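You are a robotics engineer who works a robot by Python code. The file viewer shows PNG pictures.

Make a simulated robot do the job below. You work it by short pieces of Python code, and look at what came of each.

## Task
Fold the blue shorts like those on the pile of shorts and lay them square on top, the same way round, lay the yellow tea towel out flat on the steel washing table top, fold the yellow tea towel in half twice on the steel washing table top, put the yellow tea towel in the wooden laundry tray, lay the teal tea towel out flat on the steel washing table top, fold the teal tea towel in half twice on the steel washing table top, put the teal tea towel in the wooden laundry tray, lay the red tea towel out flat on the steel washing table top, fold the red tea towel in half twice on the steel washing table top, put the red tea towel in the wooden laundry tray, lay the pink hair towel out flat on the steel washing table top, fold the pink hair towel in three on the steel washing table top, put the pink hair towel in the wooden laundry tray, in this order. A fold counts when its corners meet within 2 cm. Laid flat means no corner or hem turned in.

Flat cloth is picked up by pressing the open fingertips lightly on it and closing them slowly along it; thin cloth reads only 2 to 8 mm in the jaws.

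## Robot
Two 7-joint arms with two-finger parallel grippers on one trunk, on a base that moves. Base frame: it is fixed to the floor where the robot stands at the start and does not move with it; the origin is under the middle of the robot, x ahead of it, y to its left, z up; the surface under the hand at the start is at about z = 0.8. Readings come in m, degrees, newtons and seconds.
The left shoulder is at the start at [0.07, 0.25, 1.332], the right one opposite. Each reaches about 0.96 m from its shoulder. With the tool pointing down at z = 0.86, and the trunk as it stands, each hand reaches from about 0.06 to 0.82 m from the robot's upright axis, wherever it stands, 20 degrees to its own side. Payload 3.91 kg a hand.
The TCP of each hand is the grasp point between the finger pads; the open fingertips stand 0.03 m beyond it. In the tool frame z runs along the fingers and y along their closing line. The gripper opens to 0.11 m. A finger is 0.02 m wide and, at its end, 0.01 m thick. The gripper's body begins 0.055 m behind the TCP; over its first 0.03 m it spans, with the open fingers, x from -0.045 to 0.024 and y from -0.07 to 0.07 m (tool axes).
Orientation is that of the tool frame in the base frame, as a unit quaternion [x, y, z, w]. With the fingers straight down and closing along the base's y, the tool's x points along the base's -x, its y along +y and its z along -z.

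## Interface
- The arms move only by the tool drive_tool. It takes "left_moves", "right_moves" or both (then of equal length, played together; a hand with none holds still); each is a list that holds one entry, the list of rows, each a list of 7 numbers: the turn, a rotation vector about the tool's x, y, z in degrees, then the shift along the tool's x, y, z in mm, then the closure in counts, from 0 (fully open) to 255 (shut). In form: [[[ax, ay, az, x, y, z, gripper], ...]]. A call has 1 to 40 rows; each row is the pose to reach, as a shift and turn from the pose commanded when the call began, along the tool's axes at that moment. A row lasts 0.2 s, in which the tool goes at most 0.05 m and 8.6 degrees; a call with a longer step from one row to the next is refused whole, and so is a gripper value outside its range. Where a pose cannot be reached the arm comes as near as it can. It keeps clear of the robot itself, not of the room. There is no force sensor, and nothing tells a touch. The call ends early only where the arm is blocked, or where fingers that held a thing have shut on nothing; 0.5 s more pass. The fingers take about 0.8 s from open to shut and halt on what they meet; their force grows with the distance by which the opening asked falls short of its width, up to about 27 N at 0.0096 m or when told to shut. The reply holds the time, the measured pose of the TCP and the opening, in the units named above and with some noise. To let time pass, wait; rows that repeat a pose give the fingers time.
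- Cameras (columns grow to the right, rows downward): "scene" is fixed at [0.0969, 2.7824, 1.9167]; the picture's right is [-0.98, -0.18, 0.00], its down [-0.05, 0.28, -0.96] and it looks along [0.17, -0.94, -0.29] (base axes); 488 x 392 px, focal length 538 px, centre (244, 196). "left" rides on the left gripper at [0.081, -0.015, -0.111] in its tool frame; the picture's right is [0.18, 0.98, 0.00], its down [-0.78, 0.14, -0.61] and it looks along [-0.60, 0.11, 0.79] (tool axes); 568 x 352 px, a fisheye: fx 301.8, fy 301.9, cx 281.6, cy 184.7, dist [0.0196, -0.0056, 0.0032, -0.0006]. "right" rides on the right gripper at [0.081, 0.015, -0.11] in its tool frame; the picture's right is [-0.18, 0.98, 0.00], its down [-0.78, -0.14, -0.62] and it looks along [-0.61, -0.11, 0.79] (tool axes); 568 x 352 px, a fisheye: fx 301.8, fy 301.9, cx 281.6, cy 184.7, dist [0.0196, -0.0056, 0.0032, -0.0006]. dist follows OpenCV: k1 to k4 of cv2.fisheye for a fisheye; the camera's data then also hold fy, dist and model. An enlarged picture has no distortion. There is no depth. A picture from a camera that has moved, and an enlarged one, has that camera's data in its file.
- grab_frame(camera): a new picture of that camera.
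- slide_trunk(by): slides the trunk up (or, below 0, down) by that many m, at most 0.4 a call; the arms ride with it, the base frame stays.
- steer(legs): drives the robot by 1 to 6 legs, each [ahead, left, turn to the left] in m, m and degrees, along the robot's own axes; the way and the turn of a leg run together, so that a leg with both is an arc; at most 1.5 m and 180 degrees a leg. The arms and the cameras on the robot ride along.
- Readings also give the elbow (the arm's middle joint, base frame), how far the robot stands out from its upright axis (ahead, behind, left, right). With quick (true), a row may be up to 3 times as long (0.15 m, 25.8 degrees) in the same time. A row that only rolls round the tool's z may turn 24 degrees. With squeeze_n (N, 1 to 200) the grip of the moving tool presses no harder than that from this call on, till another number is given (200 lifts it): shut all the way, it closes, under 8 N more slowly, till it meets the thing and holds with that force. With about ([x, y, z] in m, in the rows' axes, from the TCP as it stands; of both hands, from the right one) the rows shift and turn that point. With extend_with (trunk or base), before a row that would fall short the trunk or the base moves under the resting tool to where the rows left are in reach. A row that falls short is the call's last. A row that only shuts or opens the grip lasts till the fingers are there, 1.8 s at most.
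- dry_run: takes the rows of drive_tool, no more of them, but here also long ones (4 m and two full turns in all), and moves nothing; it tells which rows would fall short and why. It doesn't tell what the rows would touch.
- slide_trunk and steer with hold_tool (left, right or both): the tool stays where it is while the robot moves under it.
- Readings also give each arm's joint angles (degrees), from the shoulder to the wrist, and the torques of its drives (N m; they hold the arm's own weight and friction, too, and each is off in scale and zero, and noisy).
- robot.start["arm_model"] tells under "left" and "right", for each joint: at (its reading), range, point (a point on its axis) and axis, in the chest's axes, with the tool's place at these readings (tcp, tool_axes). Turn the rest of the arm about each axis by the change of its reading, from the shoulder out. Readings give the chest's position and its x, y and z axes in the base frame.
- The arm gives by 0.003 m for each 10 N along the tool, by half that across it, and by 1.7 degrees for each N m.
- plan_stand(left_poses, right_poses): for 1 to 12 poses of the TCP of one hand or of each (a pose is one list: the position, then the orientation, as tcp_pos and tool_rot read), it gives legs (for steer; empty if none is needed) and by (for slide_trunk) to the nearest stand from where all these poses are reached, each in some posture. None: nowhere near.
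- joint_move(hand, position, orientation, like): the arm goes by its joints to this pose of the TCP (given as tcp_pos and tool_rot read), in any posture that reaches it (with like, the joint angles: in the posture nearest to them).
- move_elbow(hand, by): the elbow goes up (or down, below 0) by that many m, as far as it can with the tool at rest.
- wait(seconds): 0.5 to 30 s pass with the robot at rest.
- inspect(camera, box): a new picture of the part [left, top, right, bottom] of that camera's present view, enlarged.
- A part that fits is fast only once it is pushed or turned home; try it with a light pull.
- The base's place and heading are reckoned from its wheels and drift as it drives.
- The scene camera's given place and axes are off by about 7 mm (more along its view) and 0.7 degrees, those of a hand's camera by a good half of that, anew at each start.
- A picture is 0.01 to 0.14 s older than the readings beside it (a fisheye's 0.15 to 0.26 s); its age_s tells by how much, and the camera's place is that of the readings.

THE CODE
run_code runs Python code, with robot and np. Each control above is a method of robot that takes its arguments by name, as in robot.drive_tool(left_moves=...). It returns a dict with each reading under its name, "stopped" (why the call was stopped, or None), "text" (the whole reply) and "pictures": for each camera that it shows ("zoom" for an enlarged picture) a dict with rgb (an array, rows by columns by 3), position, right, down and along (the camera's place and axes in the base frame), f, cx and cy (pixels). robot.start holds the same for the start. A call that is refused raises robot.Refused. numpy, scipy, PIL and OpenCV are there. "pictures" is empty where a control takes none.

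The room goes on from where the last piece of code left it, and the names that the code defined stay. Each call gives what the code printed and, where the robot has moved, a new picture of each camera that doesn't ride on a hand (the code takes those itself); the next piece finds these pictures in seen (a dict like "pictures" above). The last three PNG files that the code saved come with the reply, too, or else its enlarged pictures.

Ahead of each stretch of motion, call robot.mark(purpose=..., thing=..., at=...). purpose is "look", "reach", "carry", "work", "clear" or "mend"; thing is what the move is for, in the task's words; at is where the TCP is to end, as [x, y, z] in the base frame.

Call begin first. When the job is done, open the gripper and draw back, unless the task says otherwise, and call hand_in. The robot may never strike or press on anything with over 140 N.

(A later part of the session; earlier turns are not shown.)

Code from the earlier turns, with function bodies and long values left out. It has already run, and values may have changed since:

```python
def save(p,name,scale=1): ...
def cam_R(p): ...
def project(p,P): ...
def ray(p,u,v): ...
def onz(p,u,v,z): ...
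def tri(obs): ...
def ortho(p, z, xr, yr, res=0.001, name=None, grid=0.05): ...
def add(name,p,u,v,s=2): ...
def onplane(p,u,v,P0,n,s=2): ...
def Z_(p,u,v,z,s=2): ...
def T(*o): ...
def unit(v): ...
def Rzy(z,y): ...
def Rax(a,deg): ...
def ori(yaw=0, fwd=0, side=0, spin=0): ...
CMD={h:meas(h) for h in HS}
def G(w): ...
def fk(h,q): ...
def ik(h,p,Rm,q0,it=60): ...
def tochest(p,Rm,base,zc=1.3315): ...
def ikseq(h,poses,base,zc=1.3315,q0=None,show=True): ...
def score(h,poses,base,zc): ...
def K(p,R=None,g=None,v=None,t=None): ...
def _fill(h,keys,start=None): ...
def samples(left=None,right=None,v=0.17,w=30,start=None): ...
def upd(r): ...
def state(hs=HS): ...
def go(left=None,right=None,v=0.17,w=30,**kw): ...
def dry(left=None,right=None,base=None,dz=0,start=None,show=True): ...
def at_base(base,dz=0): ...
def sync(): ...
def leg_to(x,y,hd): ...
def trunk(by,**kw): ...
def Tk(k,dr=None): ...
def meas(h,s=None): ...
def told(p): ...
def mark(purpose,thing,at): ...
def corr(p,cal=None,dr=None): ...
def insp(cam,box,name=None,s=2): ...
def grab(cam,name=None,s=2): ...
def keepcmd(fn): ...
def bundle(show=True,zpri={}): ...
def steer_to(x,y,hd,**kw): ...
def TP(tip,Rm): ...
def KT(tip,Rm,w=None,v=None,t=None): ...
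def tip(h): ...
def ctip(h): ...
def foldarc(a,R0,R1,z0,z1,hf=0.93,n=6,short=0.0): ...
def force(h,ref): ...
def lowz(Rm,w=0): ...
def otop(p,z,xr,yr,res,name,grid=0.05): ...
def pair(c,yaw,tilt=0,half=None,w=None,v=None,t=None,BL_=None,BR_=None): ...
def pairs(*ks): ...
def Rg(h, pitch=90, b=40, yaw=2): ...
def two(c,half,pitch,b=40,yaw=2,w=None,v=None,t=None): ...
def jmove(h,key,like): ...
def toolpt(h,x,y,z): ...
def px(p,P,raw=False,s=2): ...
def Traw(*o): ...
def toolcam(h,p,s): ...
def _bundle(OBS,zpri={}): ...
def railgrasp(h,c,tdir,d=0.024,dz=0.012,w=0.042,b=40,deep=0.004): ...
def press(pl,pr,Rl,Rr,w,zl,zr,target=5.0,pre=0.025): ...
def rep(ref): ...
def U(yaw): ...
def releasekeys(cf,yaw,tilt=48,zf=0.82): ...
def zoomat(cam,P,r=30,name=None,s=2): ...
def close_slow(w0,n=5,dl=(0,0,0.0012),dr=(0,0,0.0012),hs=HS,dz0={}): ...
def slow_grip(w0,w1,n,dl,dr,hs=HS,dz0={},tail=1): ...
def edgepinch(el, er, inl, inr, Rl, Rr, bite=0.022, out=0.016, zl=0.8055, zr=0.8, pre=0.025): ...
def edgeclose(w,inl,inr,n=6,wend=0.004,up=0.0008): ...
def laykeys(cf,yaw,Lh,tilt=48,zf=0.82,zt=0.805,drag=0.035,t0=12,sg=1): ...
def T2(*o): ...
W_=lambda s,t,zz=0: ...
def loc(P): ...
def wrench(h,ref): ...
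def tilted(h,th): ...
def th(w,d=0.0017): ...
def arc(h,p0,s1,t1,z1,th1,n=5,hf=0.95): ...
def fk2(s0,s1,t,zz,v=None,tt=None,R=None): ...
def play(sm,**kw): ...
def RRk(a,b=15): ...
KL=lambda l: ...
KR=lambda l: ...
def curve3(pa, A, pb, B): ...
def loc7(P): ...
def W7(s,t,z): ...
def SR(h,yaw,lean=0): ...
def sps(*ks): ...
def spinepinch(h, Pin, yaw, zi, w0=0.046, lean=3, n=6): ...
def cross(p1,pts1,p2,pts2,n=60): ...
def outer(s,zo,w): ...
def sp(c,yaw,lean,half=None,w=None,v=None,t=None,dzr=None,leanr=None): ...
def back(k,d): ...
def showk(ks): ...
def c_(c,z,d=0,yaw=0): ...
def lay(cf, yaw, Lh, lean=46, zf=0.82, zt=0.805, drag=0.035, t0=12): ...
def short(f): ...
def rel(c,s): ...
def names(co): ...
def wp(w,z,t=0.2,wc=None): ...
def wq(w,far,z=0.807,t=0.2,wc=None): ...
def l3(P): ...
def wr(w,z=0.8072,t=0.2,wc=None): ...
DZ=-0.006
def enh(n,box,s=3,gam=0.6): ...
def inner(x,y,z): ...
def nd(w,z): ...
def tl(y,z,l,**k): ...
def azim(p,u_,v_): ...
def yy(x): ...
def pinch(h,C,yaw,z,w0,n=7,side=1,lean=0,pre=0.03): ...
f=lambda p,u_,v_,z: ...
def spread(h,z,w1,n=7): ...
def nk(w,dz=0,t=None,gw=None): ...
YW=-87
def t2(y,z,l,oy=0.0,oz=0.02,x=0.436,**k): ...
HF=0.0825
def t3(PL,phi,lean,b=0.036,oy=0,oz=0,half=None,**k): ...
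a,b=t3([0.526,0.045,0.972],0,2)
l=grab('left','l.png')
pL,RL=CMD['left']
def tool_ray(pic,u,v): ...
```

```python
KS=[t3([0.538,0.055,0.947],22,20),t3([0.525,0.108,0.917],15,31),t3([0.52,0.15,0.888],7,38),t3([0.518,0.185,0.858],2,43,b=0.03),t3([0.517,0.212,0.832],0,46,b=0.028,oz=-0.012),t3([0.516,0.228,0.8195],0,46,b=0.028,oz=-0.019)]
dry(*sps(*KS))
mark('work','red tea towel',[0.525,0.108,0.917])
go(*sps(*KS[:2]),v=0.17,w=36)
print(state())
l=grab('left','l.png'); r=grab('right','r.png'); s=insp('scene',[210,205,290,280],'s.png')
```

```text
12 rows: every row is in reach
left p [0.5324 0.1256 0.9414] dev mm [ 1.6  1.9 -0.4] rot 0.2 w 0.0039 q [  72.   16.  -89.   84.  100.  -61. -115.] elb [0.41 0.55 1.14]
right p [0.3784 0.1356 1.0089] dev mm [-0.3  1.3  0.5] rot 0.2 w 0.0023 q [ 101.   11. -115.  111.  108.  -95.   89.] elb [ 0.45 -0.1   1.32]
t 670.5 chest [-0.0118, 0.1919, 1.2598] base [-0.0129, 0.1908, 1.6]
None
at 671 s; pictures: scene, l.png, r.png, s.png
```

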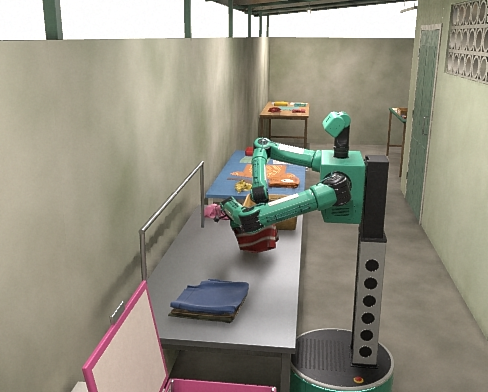

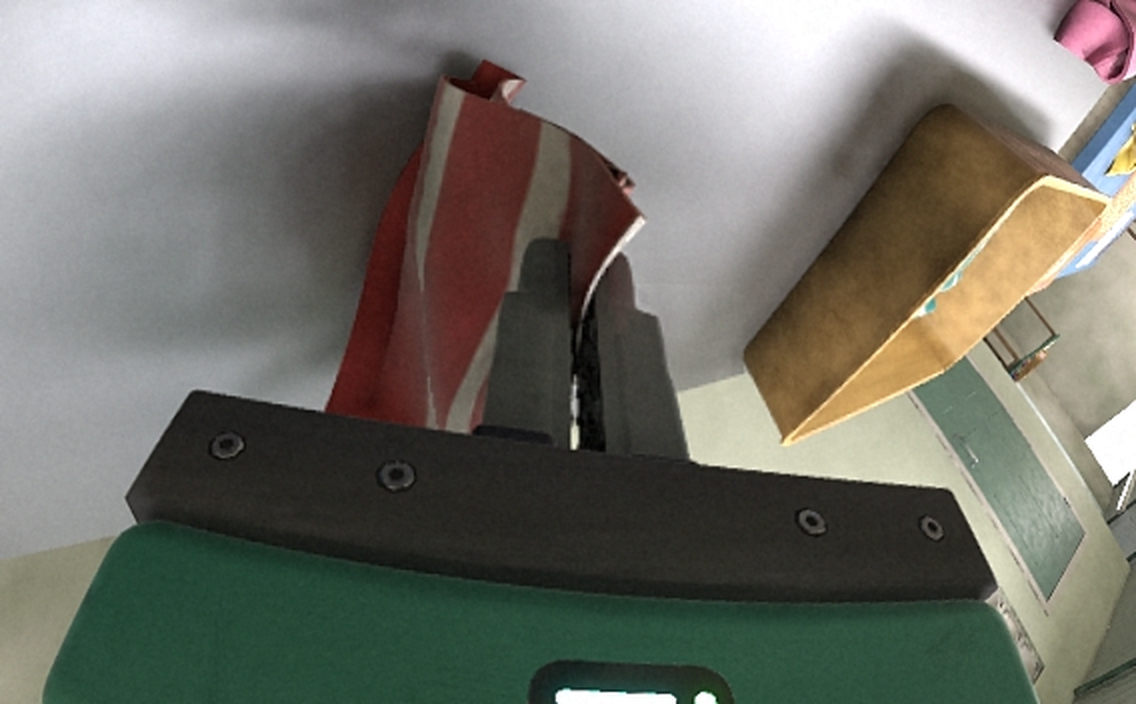

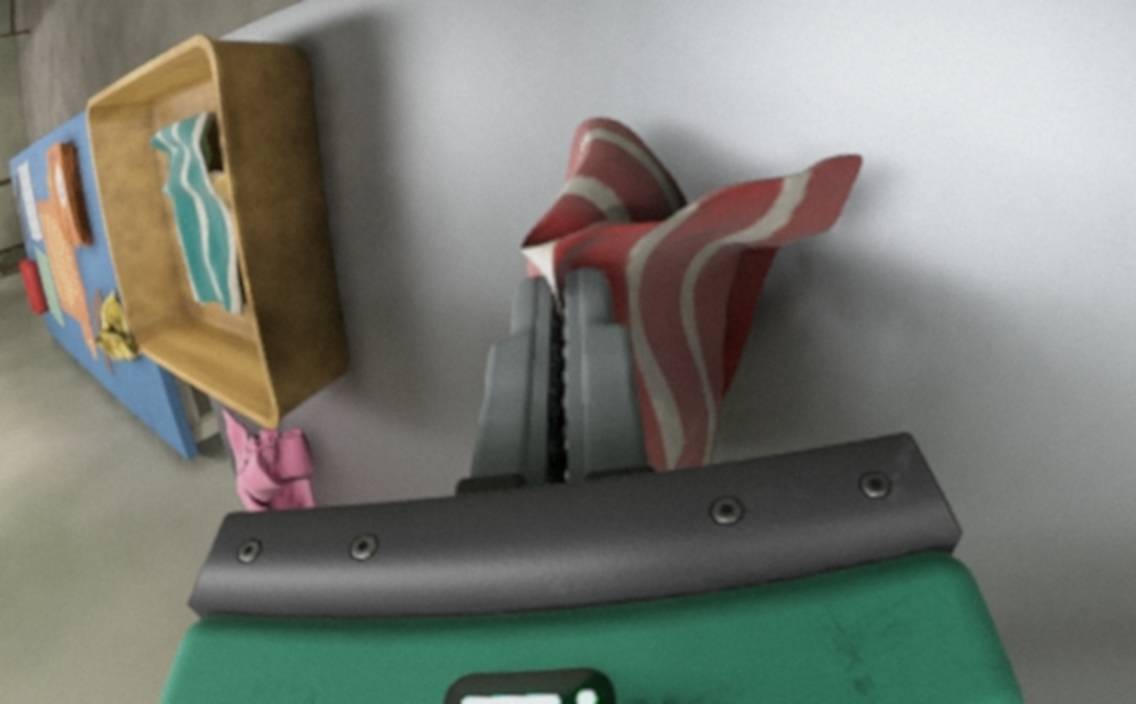

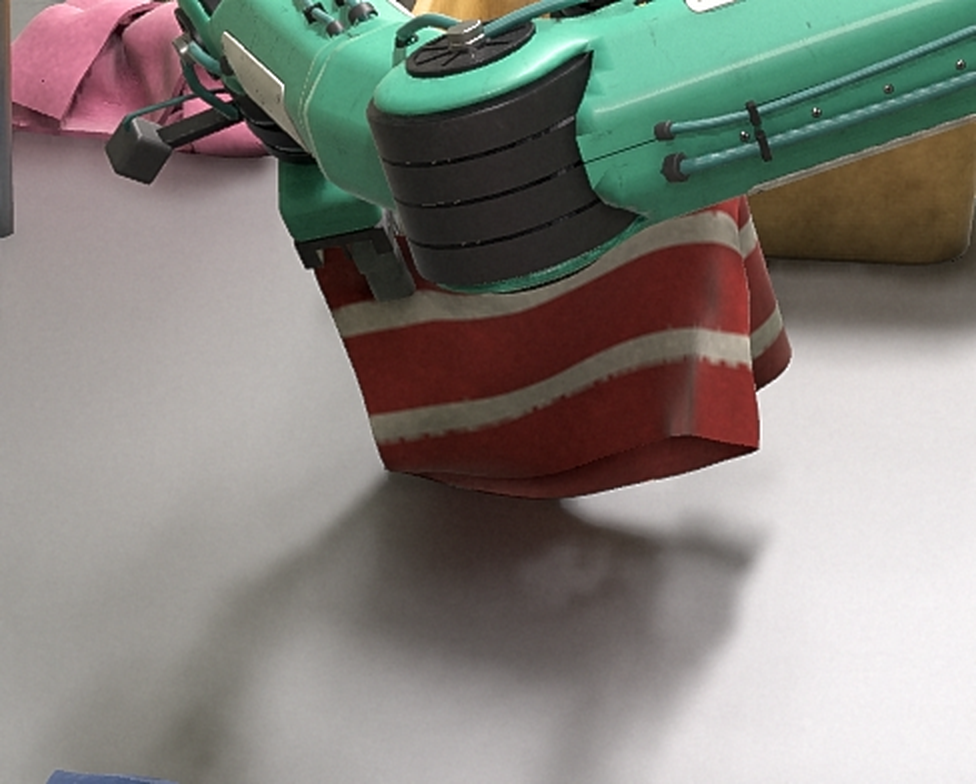

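```python
lz=insp('left',[190,5,340,155],'lz.png',2)
rz=insp('right',[245,40,445,240],'rz.png',2)
print(T((r,860,158),(s,759,447)), T((r,600,120),(s,790,362)))
```

```text
(array([0.339 , 0.1813, 0.8603]), [0.0041, 0.0041]) (array([0.3348, 0.0608, 0.8598]), [0.0044, 0.0044])
at 671 s; pictures: lz.png, rz.png
```

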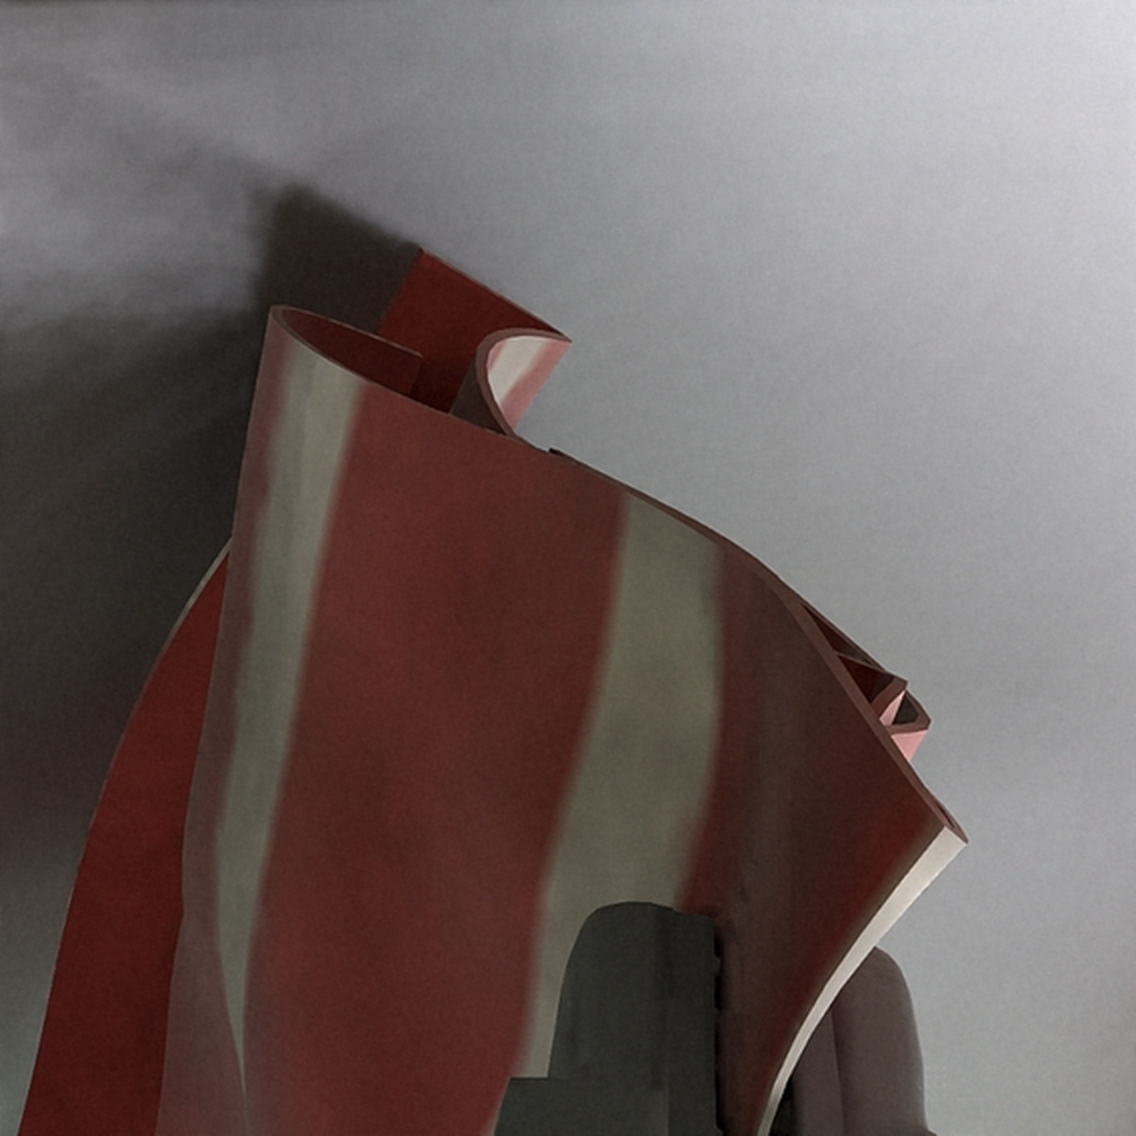

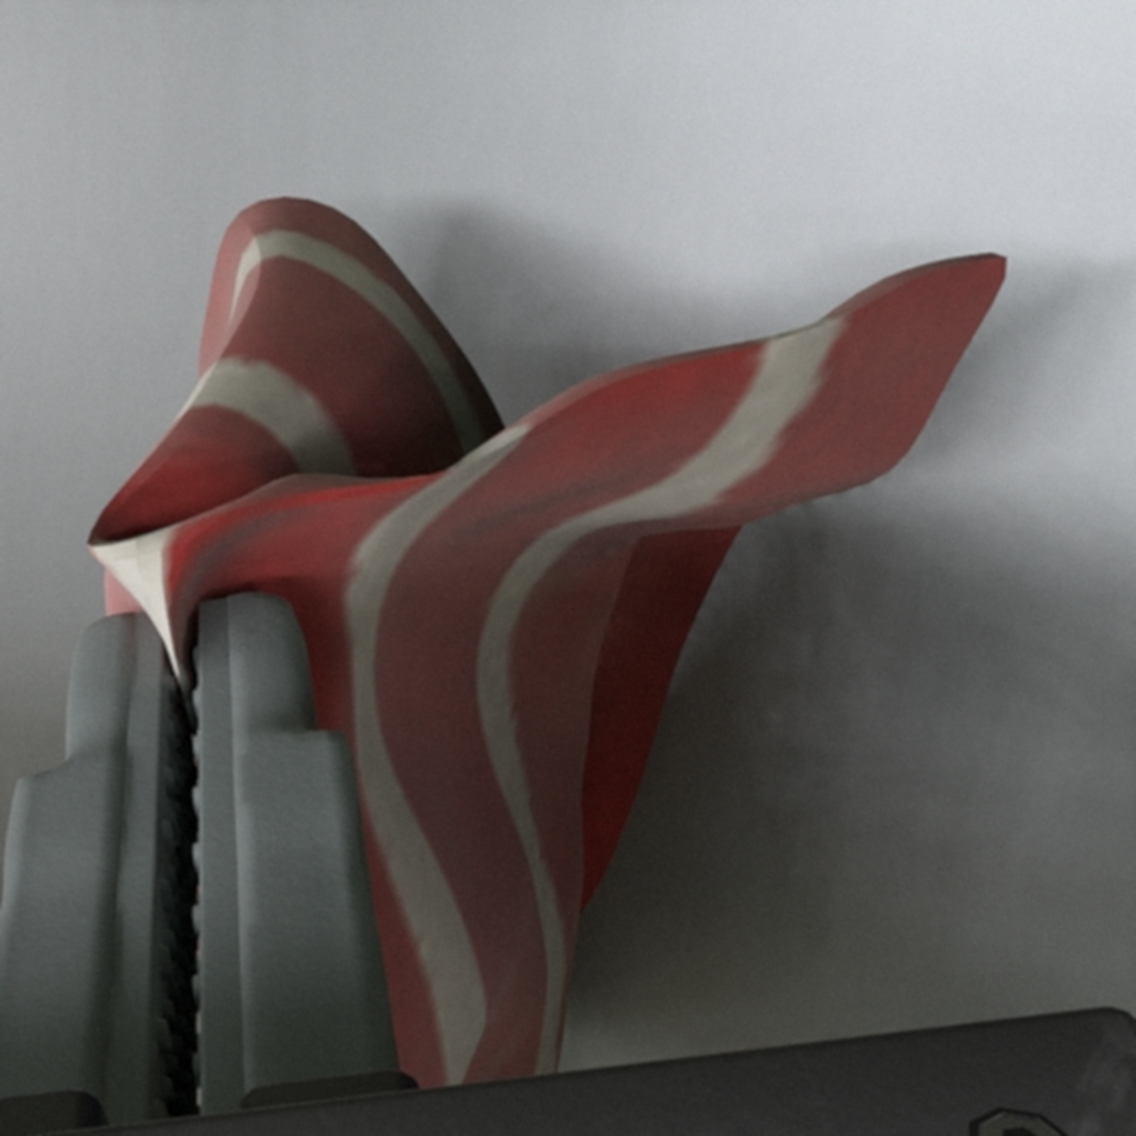

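```python
def t4(PL,PR,phiL,phiR,lean,**k):
    return KT(PL,Rax(U(YW),-phiL)@SR('left',YW,lean),**k),KT(PR,Rax(U(YW),-phiR)@SR('right',YW,lean),**k)
print(ctip('left'),ctip('right'))
KS=[t4([0.526,0.112,0.925],[0.362,0.118,0.925],-3,0,20),t4([0.52,0.116,0.945],[0.372,0.116,0.878],-24,-12,6)]
for a,b in KS: print(np.linalg.norm((a['p']-0.005*a['R'][:,2])-(b['p']+0.02*b['R'][:,2])))
print('now',np.linalg.norm((CMD['left'][0]-0.005*CMD['left'][1][:,2])-(CMD['right'][0]+0.02*CMD['right'][1][:,2])))
dry(*sps(*KS))
```

```text
[0.525 0.108 0.917] [0.3728 0.1186 0.9835]
0.16354165754920583
0.16240815980095188
now 0.16358559706256173
8 rows: every row is in reach
at 671 s; pictures: scene
```

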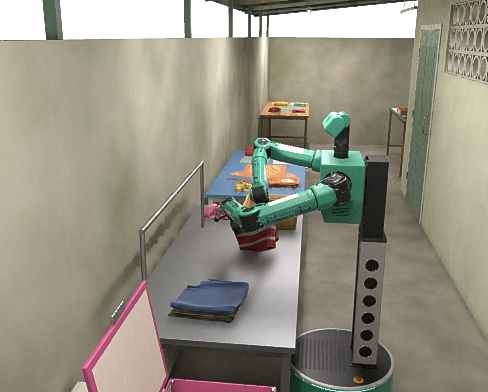

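```python
mark('mend','red tea towel',[0.372,0.116,0.878])
go(*sps(*KS),v=0.13,w=32)
print(state())
l=grab('left','l.png'); r=grab('right','r.png'); s=insp('scene',[210,205,290,280],'s.png')
```

```text
left p [0.509  0.1198 0.9724] dev mm [1.3 1.3 0.1] rot 0.2 w 0.0039 q [  88.    8. -106.  102.   59.  -73.  -78.] elb [0.44 0.49 1.24]
right p [0.3648 0.1186 0.9076] dev mm [-0.8 -0.2  0.4] rot 0.2 w 0.0023 q [  94.   21. -125.  128.   61.  -72.  115.] elb [ 0.44 -0.17  1.27]
t 673.3 chest [-0.0123, 0.1907, 1.2597] base [-0.0129, 0.1907, 1.6]
None
at 674 s; pictures: scene, l.png, r.png, s.png
```

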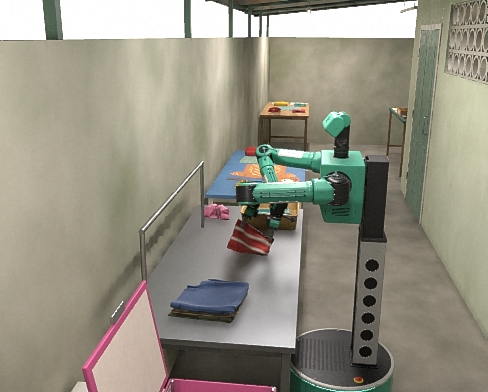

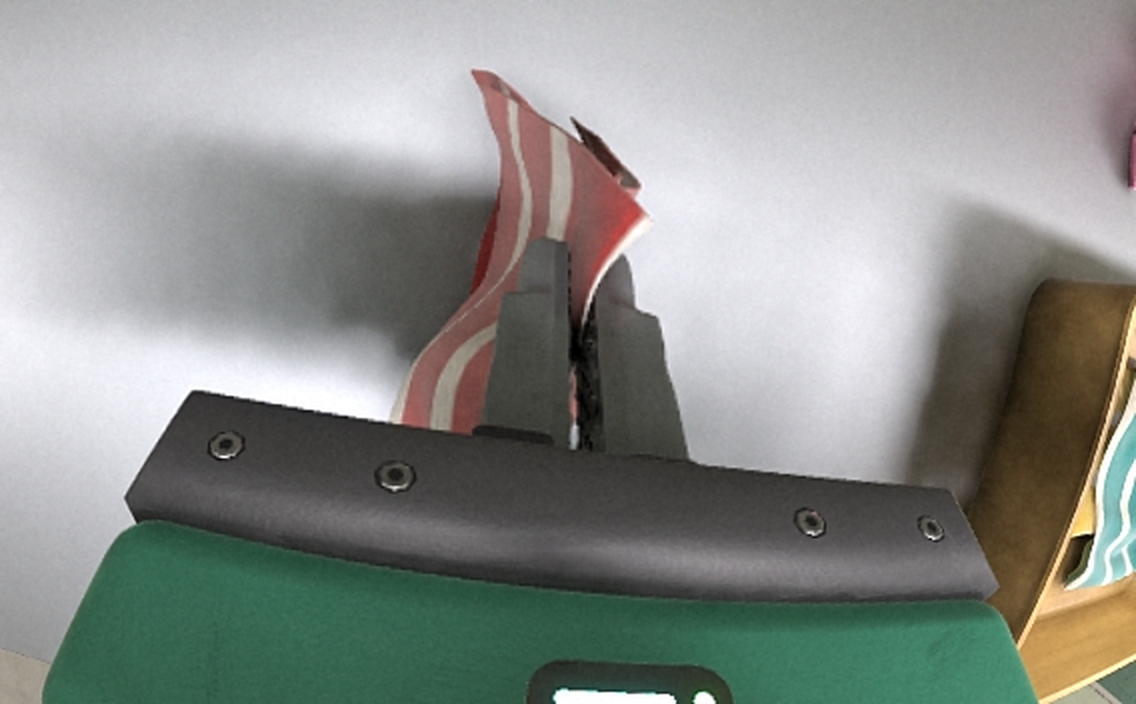

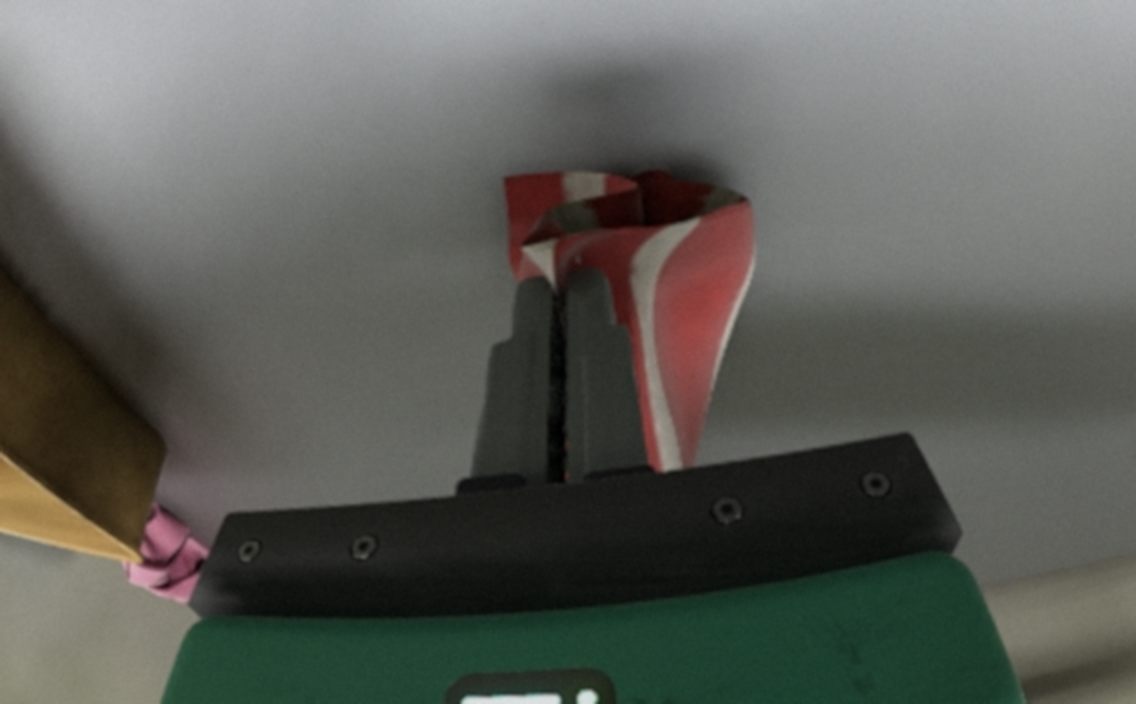

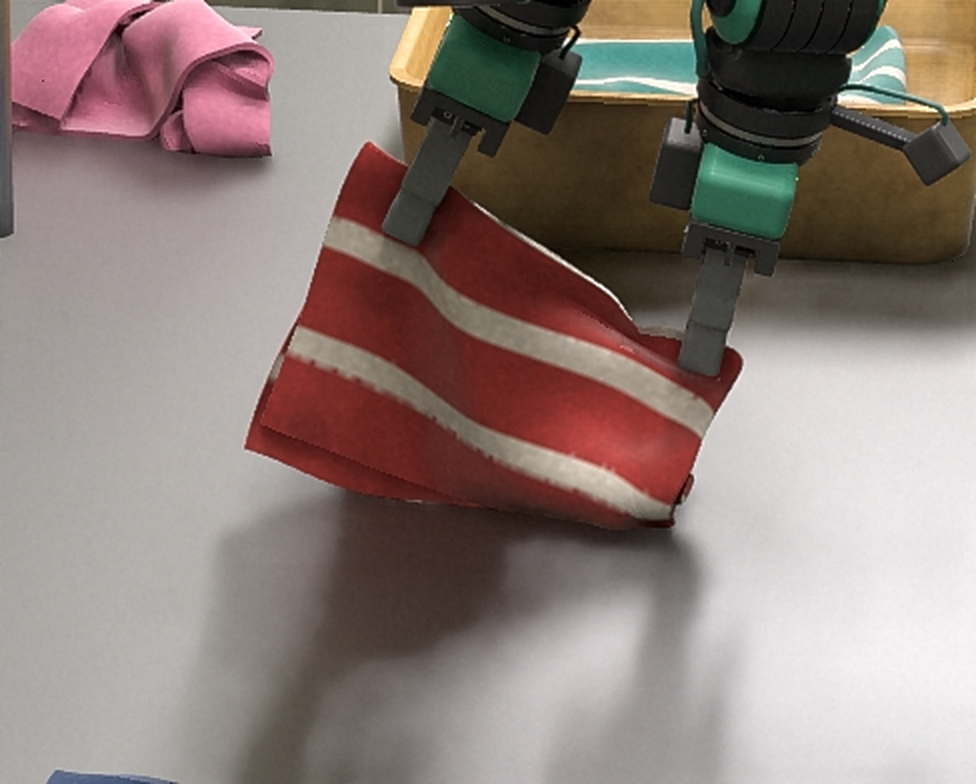

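```python
lz=insp('left',[190,5,340,155],'lz.png',2)
rz=insp('right',[235,50,395,210],'rz.png',2)
for p_ in [(505,178),(655,172),(640,185),(750,200)]: print(p_,[np.round(Z_(r,p_[0],p_[1],z_),3) for z_ in (0.805,0.83)])
```

```text
(505, 178) [array([0.375, 0.088, 0.805]), array([0.359, 0.095, 0.83 ])]
(655, 172) [array([0.377, 0.144, 0.805]), array([0.362, 0.144, 0.83 ])]
(640, 185) [array([0.383, 0.138, 0.805]), array([0.366, 0.139, 0.83 ])]
(750, 200) [array([0.392, 0.18 , 0.805]), array([0.374, 0.175, 0.83 ])]
at 674 s; pictures: lz.png, rz.png
```

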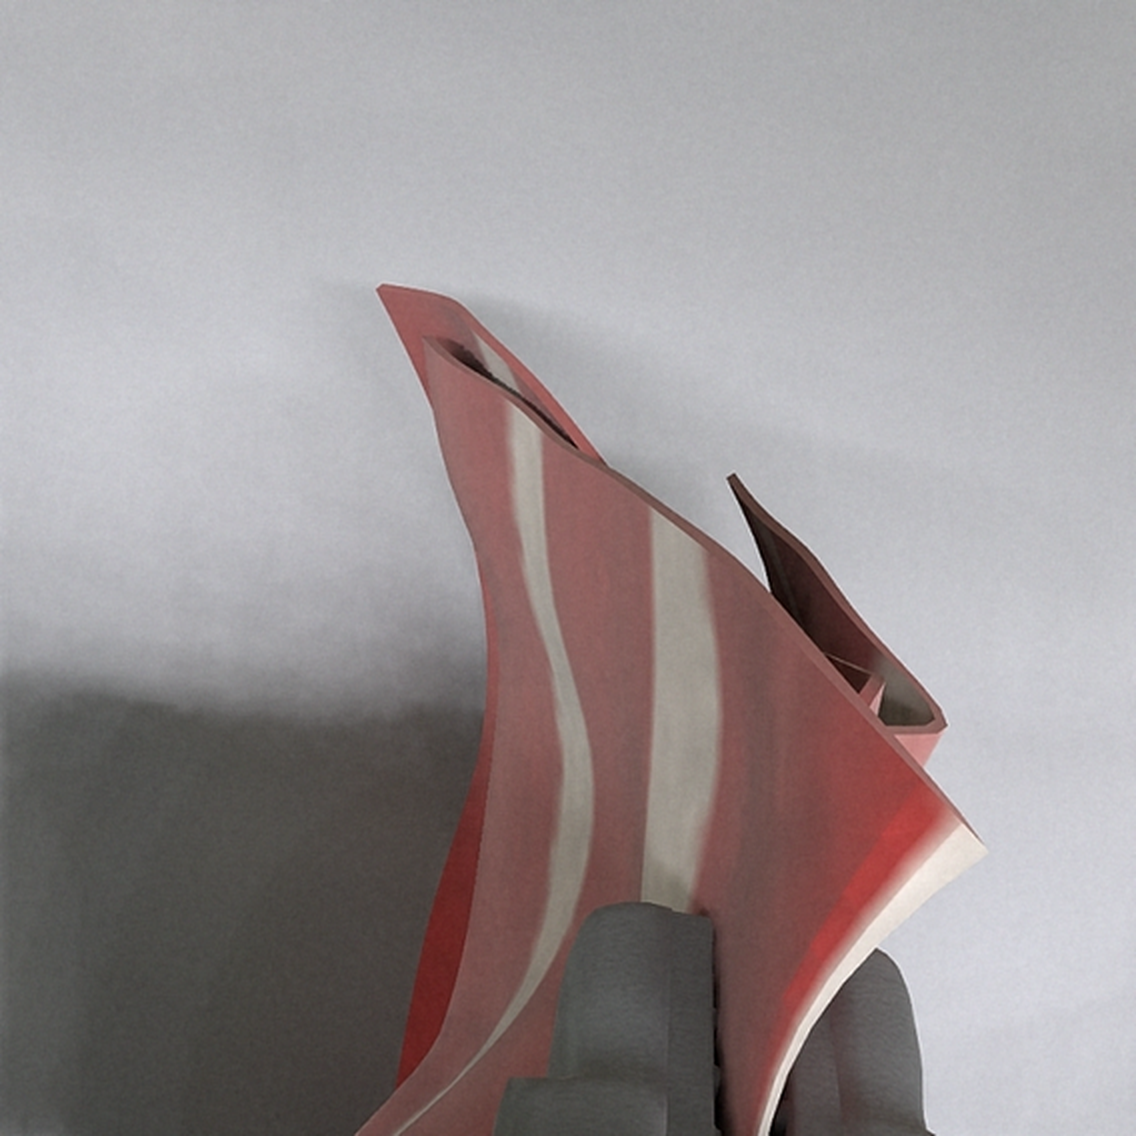

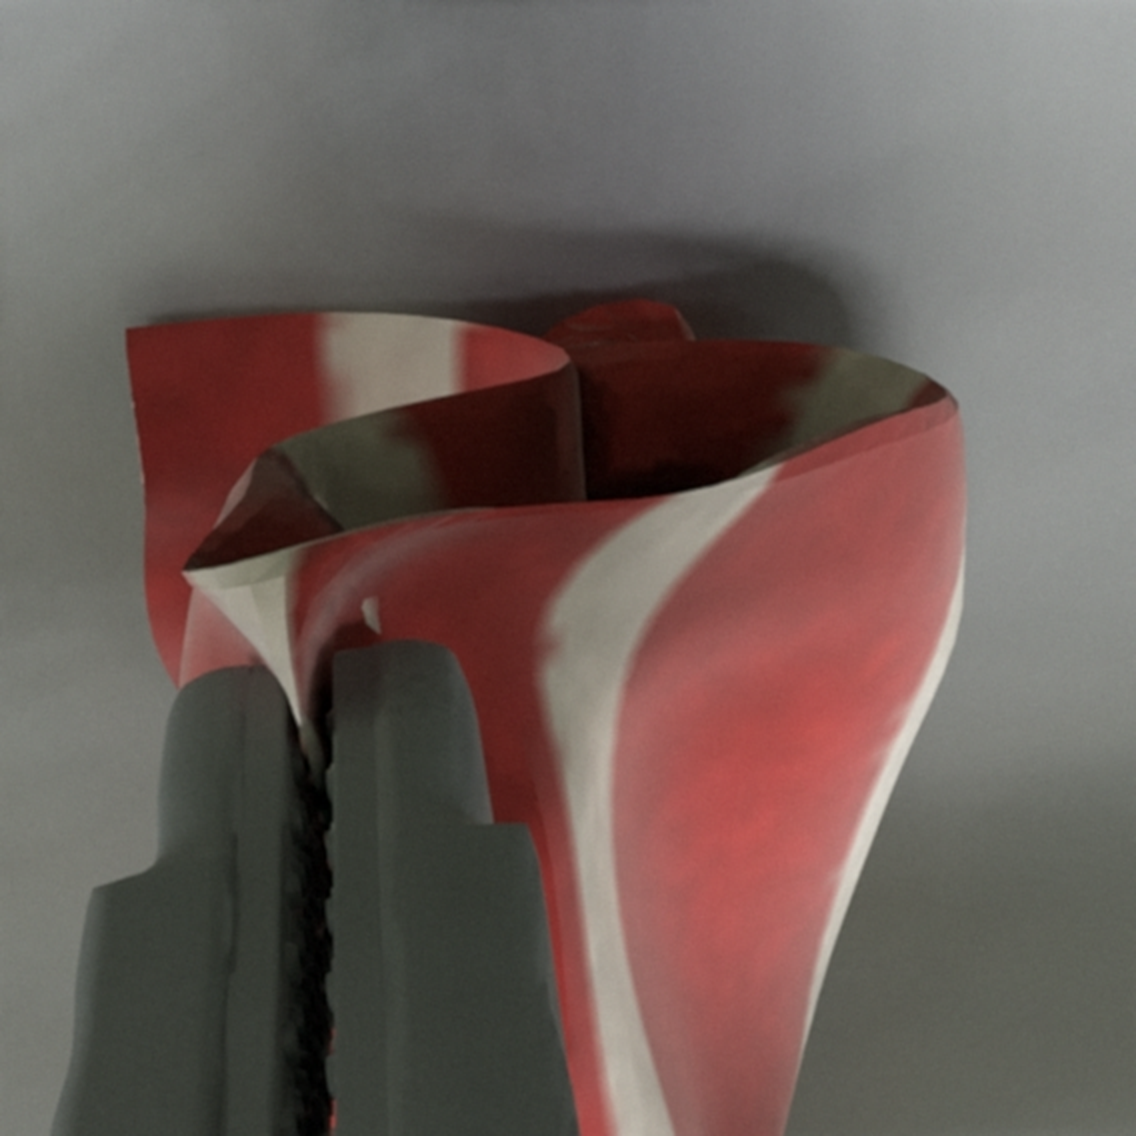

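```python
KS=[t4([0.52,0.152,0.942],[0.372,0.168,0.866],-24,-12,22),t4([0.522,0.195,0.92],[0.369,0.218,0.843],-19,-10,34),t4([0.523,0.235,0.88],[0.363,0.256,0.828],-11,-5,41),t4([0.523,0.268,0.842],[0.359,0.284,0.817],-3,0,45),t4([0.522,0.286,0.8195],[0.358,0.298,0.8135],0,0,46)]
for a,b in KS: print(np.linalg.norm((a['p']-0.005*a['R'][:,2])-(b['p']+0.02*b['R'][:,2])))
r_=dry(*sps(*KS))
```

```text
0.16716620445438649
0.17370096862104098
0.17009856956614594
0.16731469940107754
0.16483226920501523
10 rows: every row is in reach
at 674 s; pictures: scene
```

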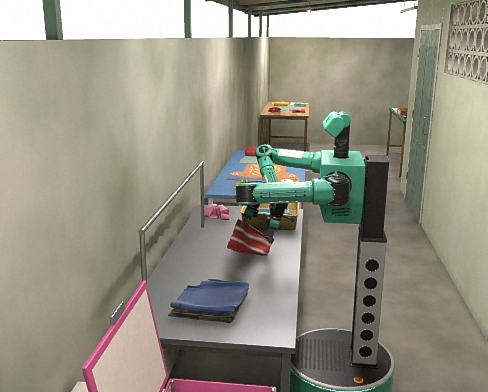

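```python
KS=[t4([0.52,0.152,0.942],[0.374,0.168,0.866],-24,-12,22),t4([0.522,0.195,0.92],[0.378,0.218,0.843],-20,-12,34),t4([0.523,0.235,0.88],[0.368,0.256,0.828],-11,-5,41),t4([0.523,0.268,0.842],[0.361,0.284,0.817],-3,0,45),t4([0.522,0.286,0.8195],[0.358,0.298,0.8135],0,0,46)]
mark('work','red tea towel',[0.522,0.195,0.92])
go(*sps(*KS[:2]),v=0.13,w=32)
print(state())
l=grab('left','l.png'); r=grab('right','r.png'); s=insp('scene',[210,205,290,280],'s.png')
```

```text
left p [0.5141 0.2116 0.9434] dev mm [1.4 0.3 0. ] rot 0.2 w 0.0039 q [  81.   33. -106.  111.   55.  -38.  -93.] elb [0.38 0.65 1.2 ]
right p [0.3719 0.2349 0.8679] dev mm [-0.1  0.4  0.6] rot 0.3 w 0.0023 q [  86.  -10. -124.   97.   82.  -93.  114.] elb [0.45 0.04 1.23]
t 675.6 chest [-0.0124, 0.1922, 1.264] base [-0.0129, 0.1907, 1.6]
None
at 676 s; pictures: scene, l.png, r.png, s.png
```

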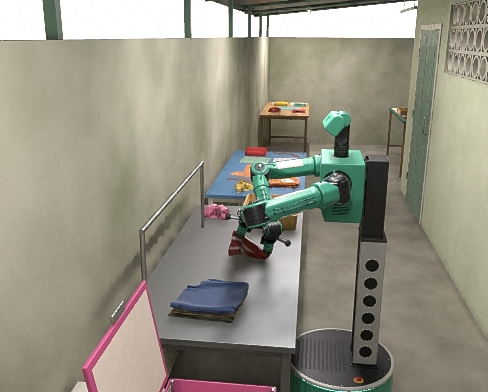

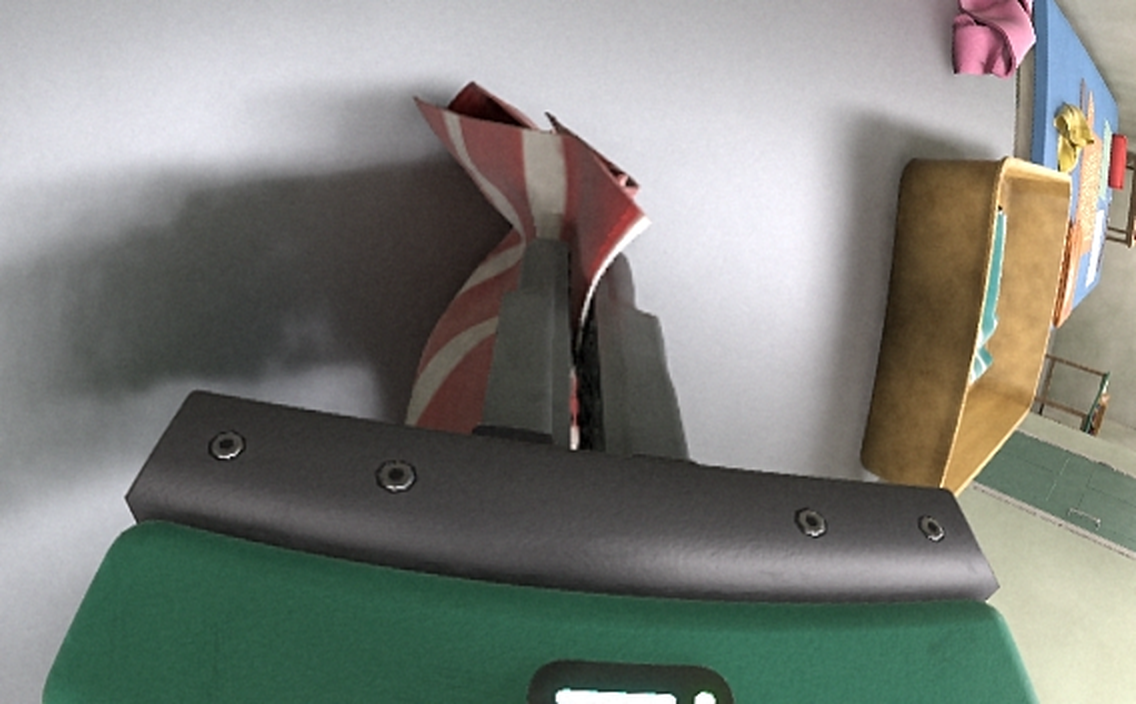

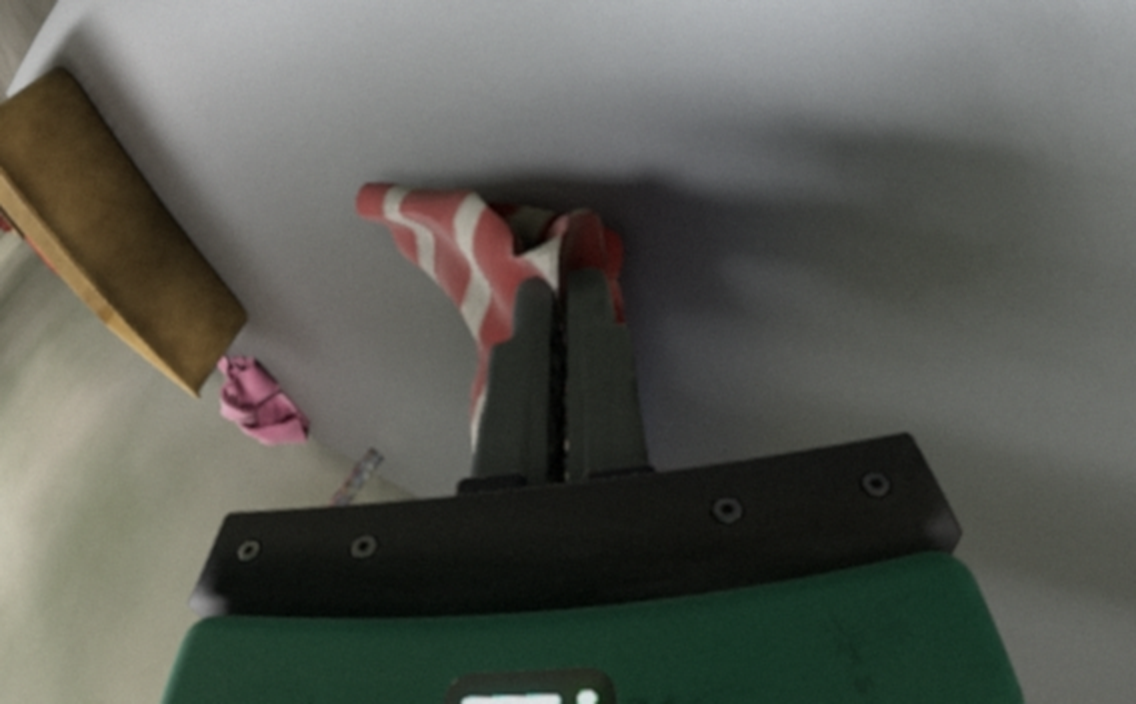

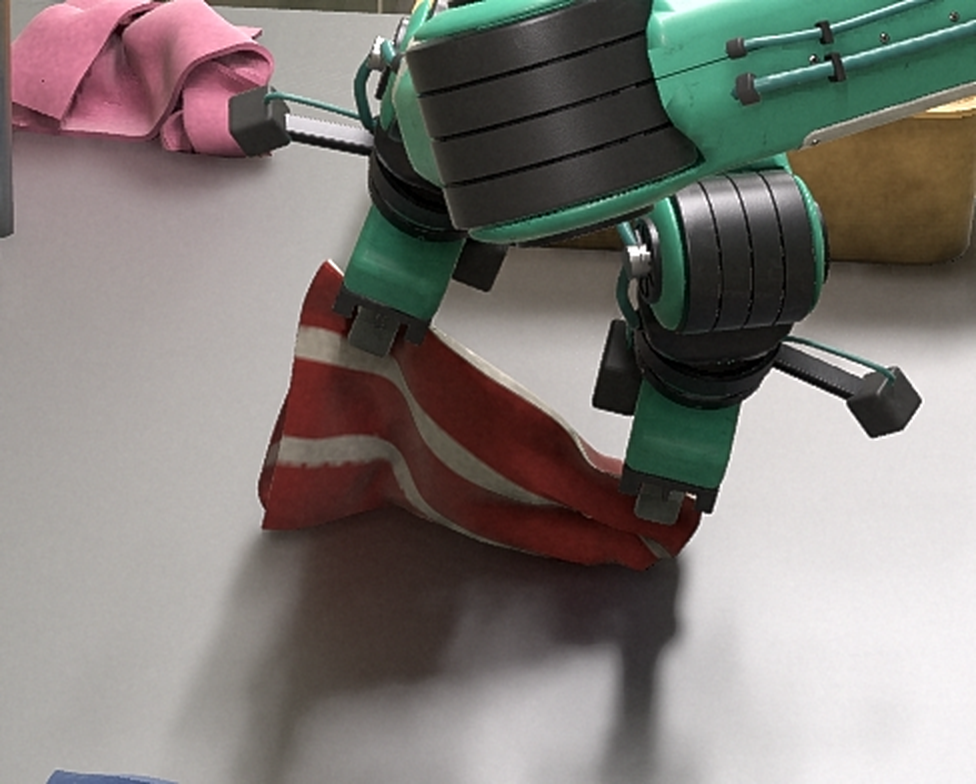

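```python
lz=insp('left',[190,10,340,160],'lz.png',2)
rz=insp('right',[165,60,335,230],'rz.png',2)
sz=insp('scene',[226,222,274,262],'sz.png',2)
print(T((l,415,97),(s,263,529)),T((l,472,82),(s,259,490)))
for p_ in [(360,200),(470,190),(620,235)]: print(p_,[np.round(Z_(r,p_[0],p_[1],z_),3) for z_ in (0.805,0.82)])
```

```text
(array([0.5854, 0.1973, 0.8072]), [0.0063, 0.0063]) (array([0.591 , 0.1776, 0.8198]), [0.0064, 0.0064])
(360, 200) [array([0.387, 0.081, 0.805]), array([0.373, 0.107, 0.82 ])]
(470, 190) [array([0.375, 0.156, 0.805]), array([0.362, 0.173, 0.82 ])]
(620, 235) [array([0.385, 0.216, 0.805]), array([0.371, 0.226, 0.82 ])]
at 676 s; pictures: lz.png, rz.png, sz.png
```

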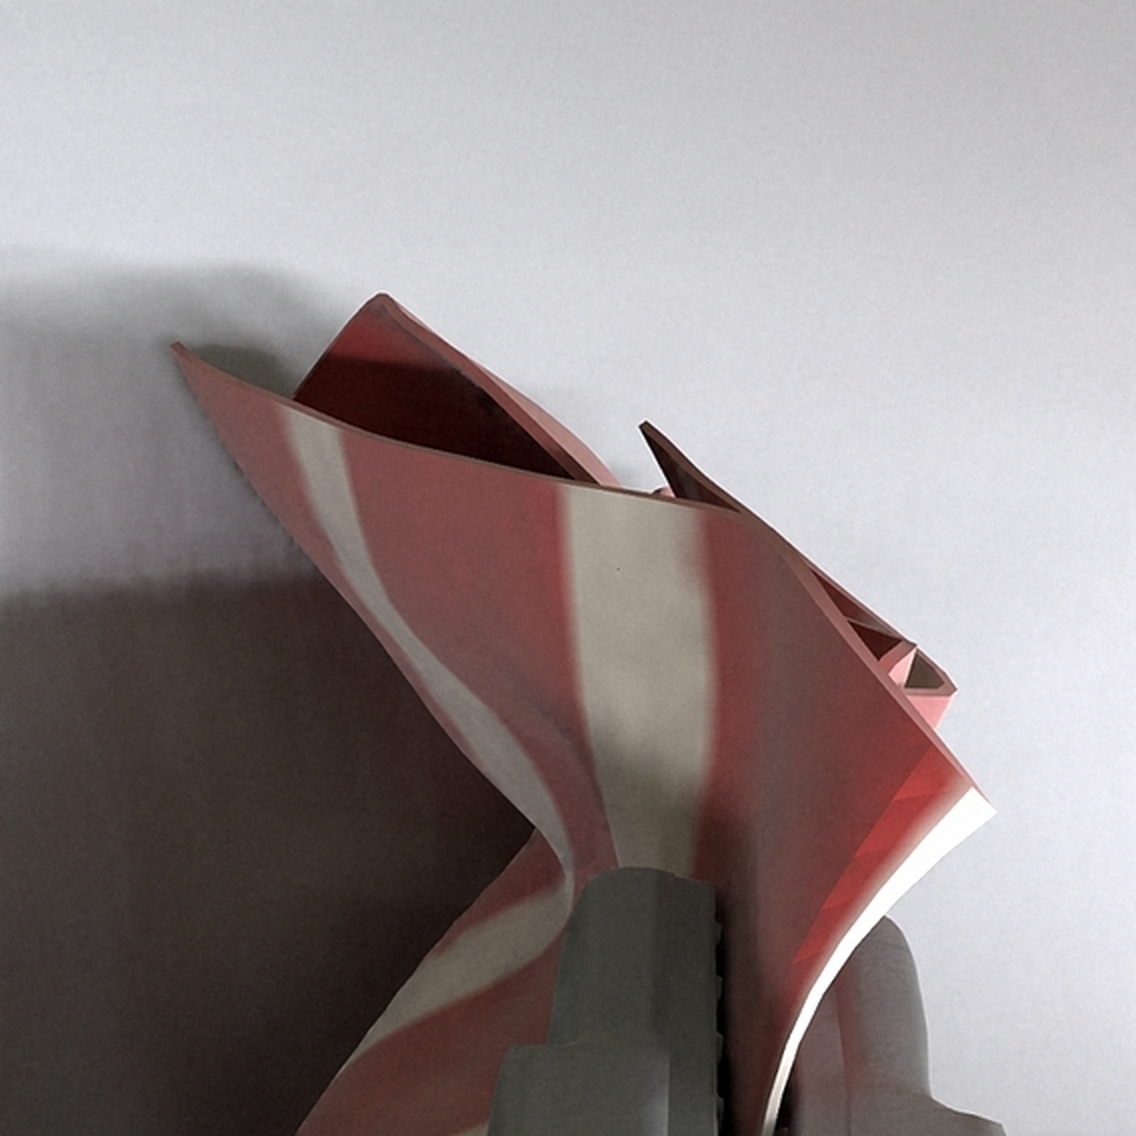

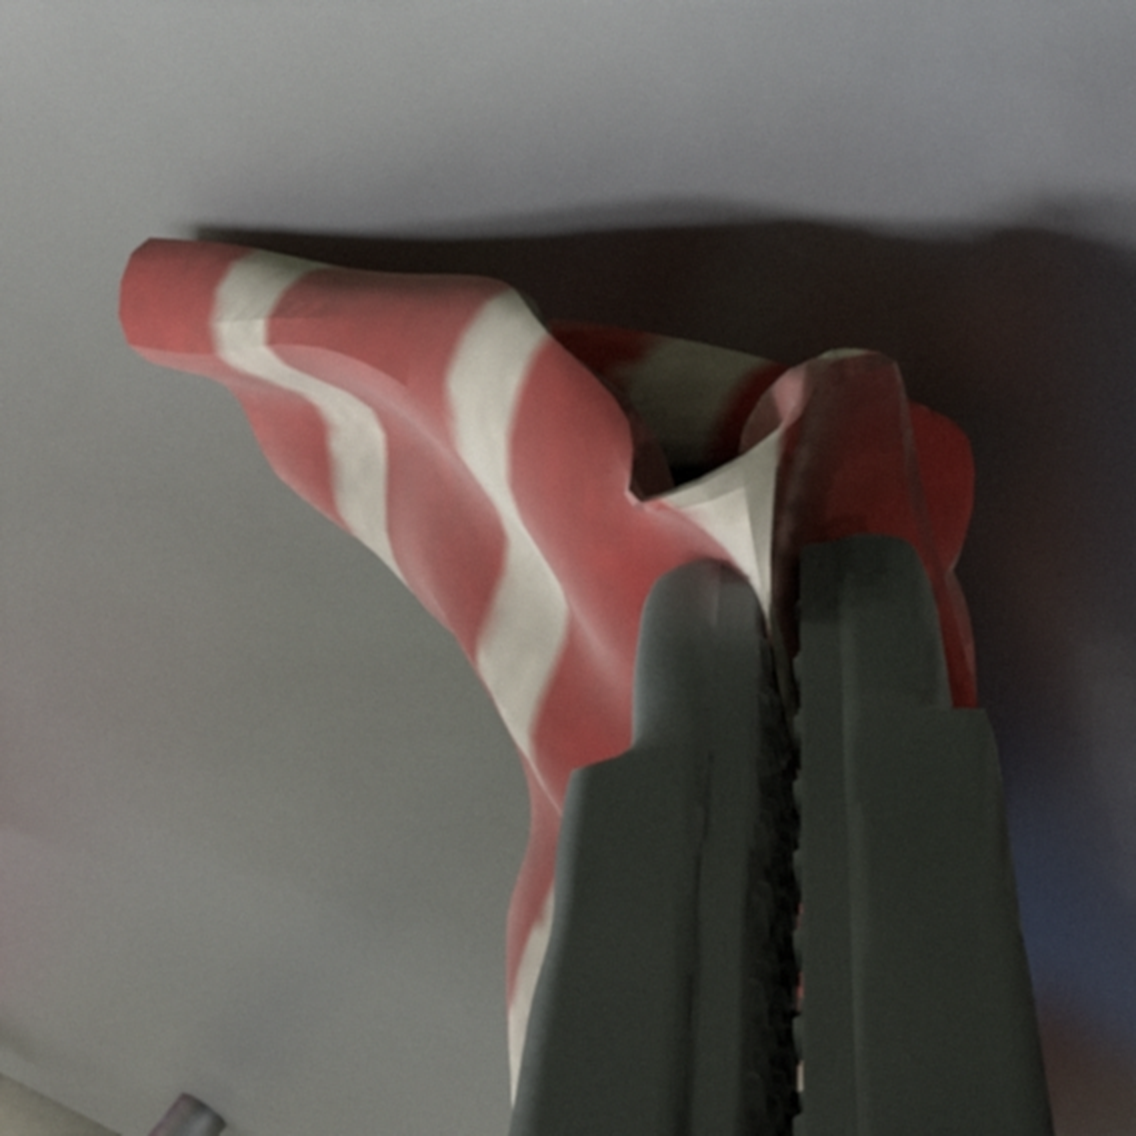

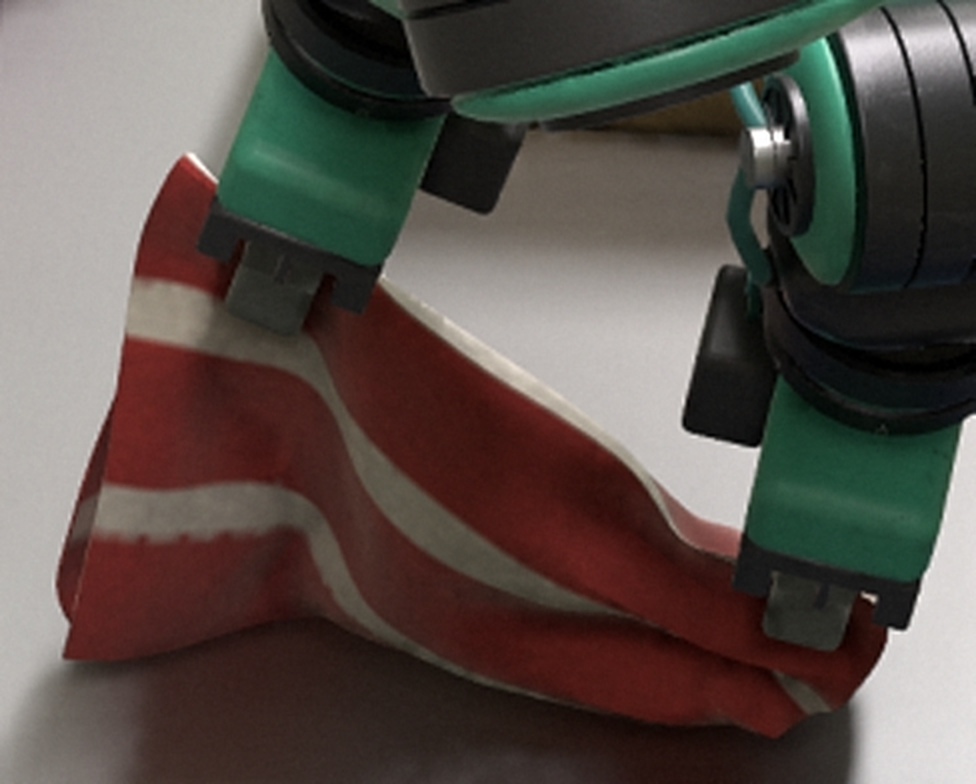

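```python
KS=[t4([0.523,0.225,0.915],[0.369,0.243,0.868],-13,-6,38),t4([0.523,0.275,0.893],[0.364,0.285,0.864],-8,-3,44)]
for a,b in KS: print(np.linalg.norm((a['p']-0.005*a['R'][:,2])-(b['p']+0.02*b['R'][:,2])))
r_=dry(*sps(*(KS+[t4([0.522,0.345,0.8195],[0.358,0.357,0.8135],0,0,46)])))
go(*sps(*KS),v=0.15,w=32)
print(state())
l=grab('left','l.png'); r=grab('right','r.png'); s=insp('scene',[210,210,290,285],'s.png')
```

```text
0.16192726481061293
0.16202469433996378
7 rows: right hand would fall short: row 5, 6, 7 (row 5: the arm would meet the robot's body; short by 0.019 m and 1.0 degrees; no clear posture reaches the last pose from here; it does with the base 0.071 m ahead and 0.071 to the left; it does with the tool turned by [21.0, 16.0, -15.0] degrees about the base axes; with extend_with the robot looks for a place from which the rows are in reach)
left p [0.5199 0.2972 0.9135] dev mm [ 1.   1.6 -0.9] rot 0.3 w 0.0039 q [  77.   44. -106.  104.  100.  -27. -137.] elb [0.33 0.72 1.19]
right p [0.3617 0.3065 0.8851] dev mm [-0.1  0.8 -0.5] rot 0.3 w 0.0023 q [  82.  -21. -121.   79.   93. -105.  102.] elb [0.42 0.11 1.2 ]
t 678.2 chest [-0.0123, 0.1938, 1.2641] base [-0.0129, 0.1908, 1.6]
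None
at 678 s; pictures: scene, l.png, r.png, s.png
```

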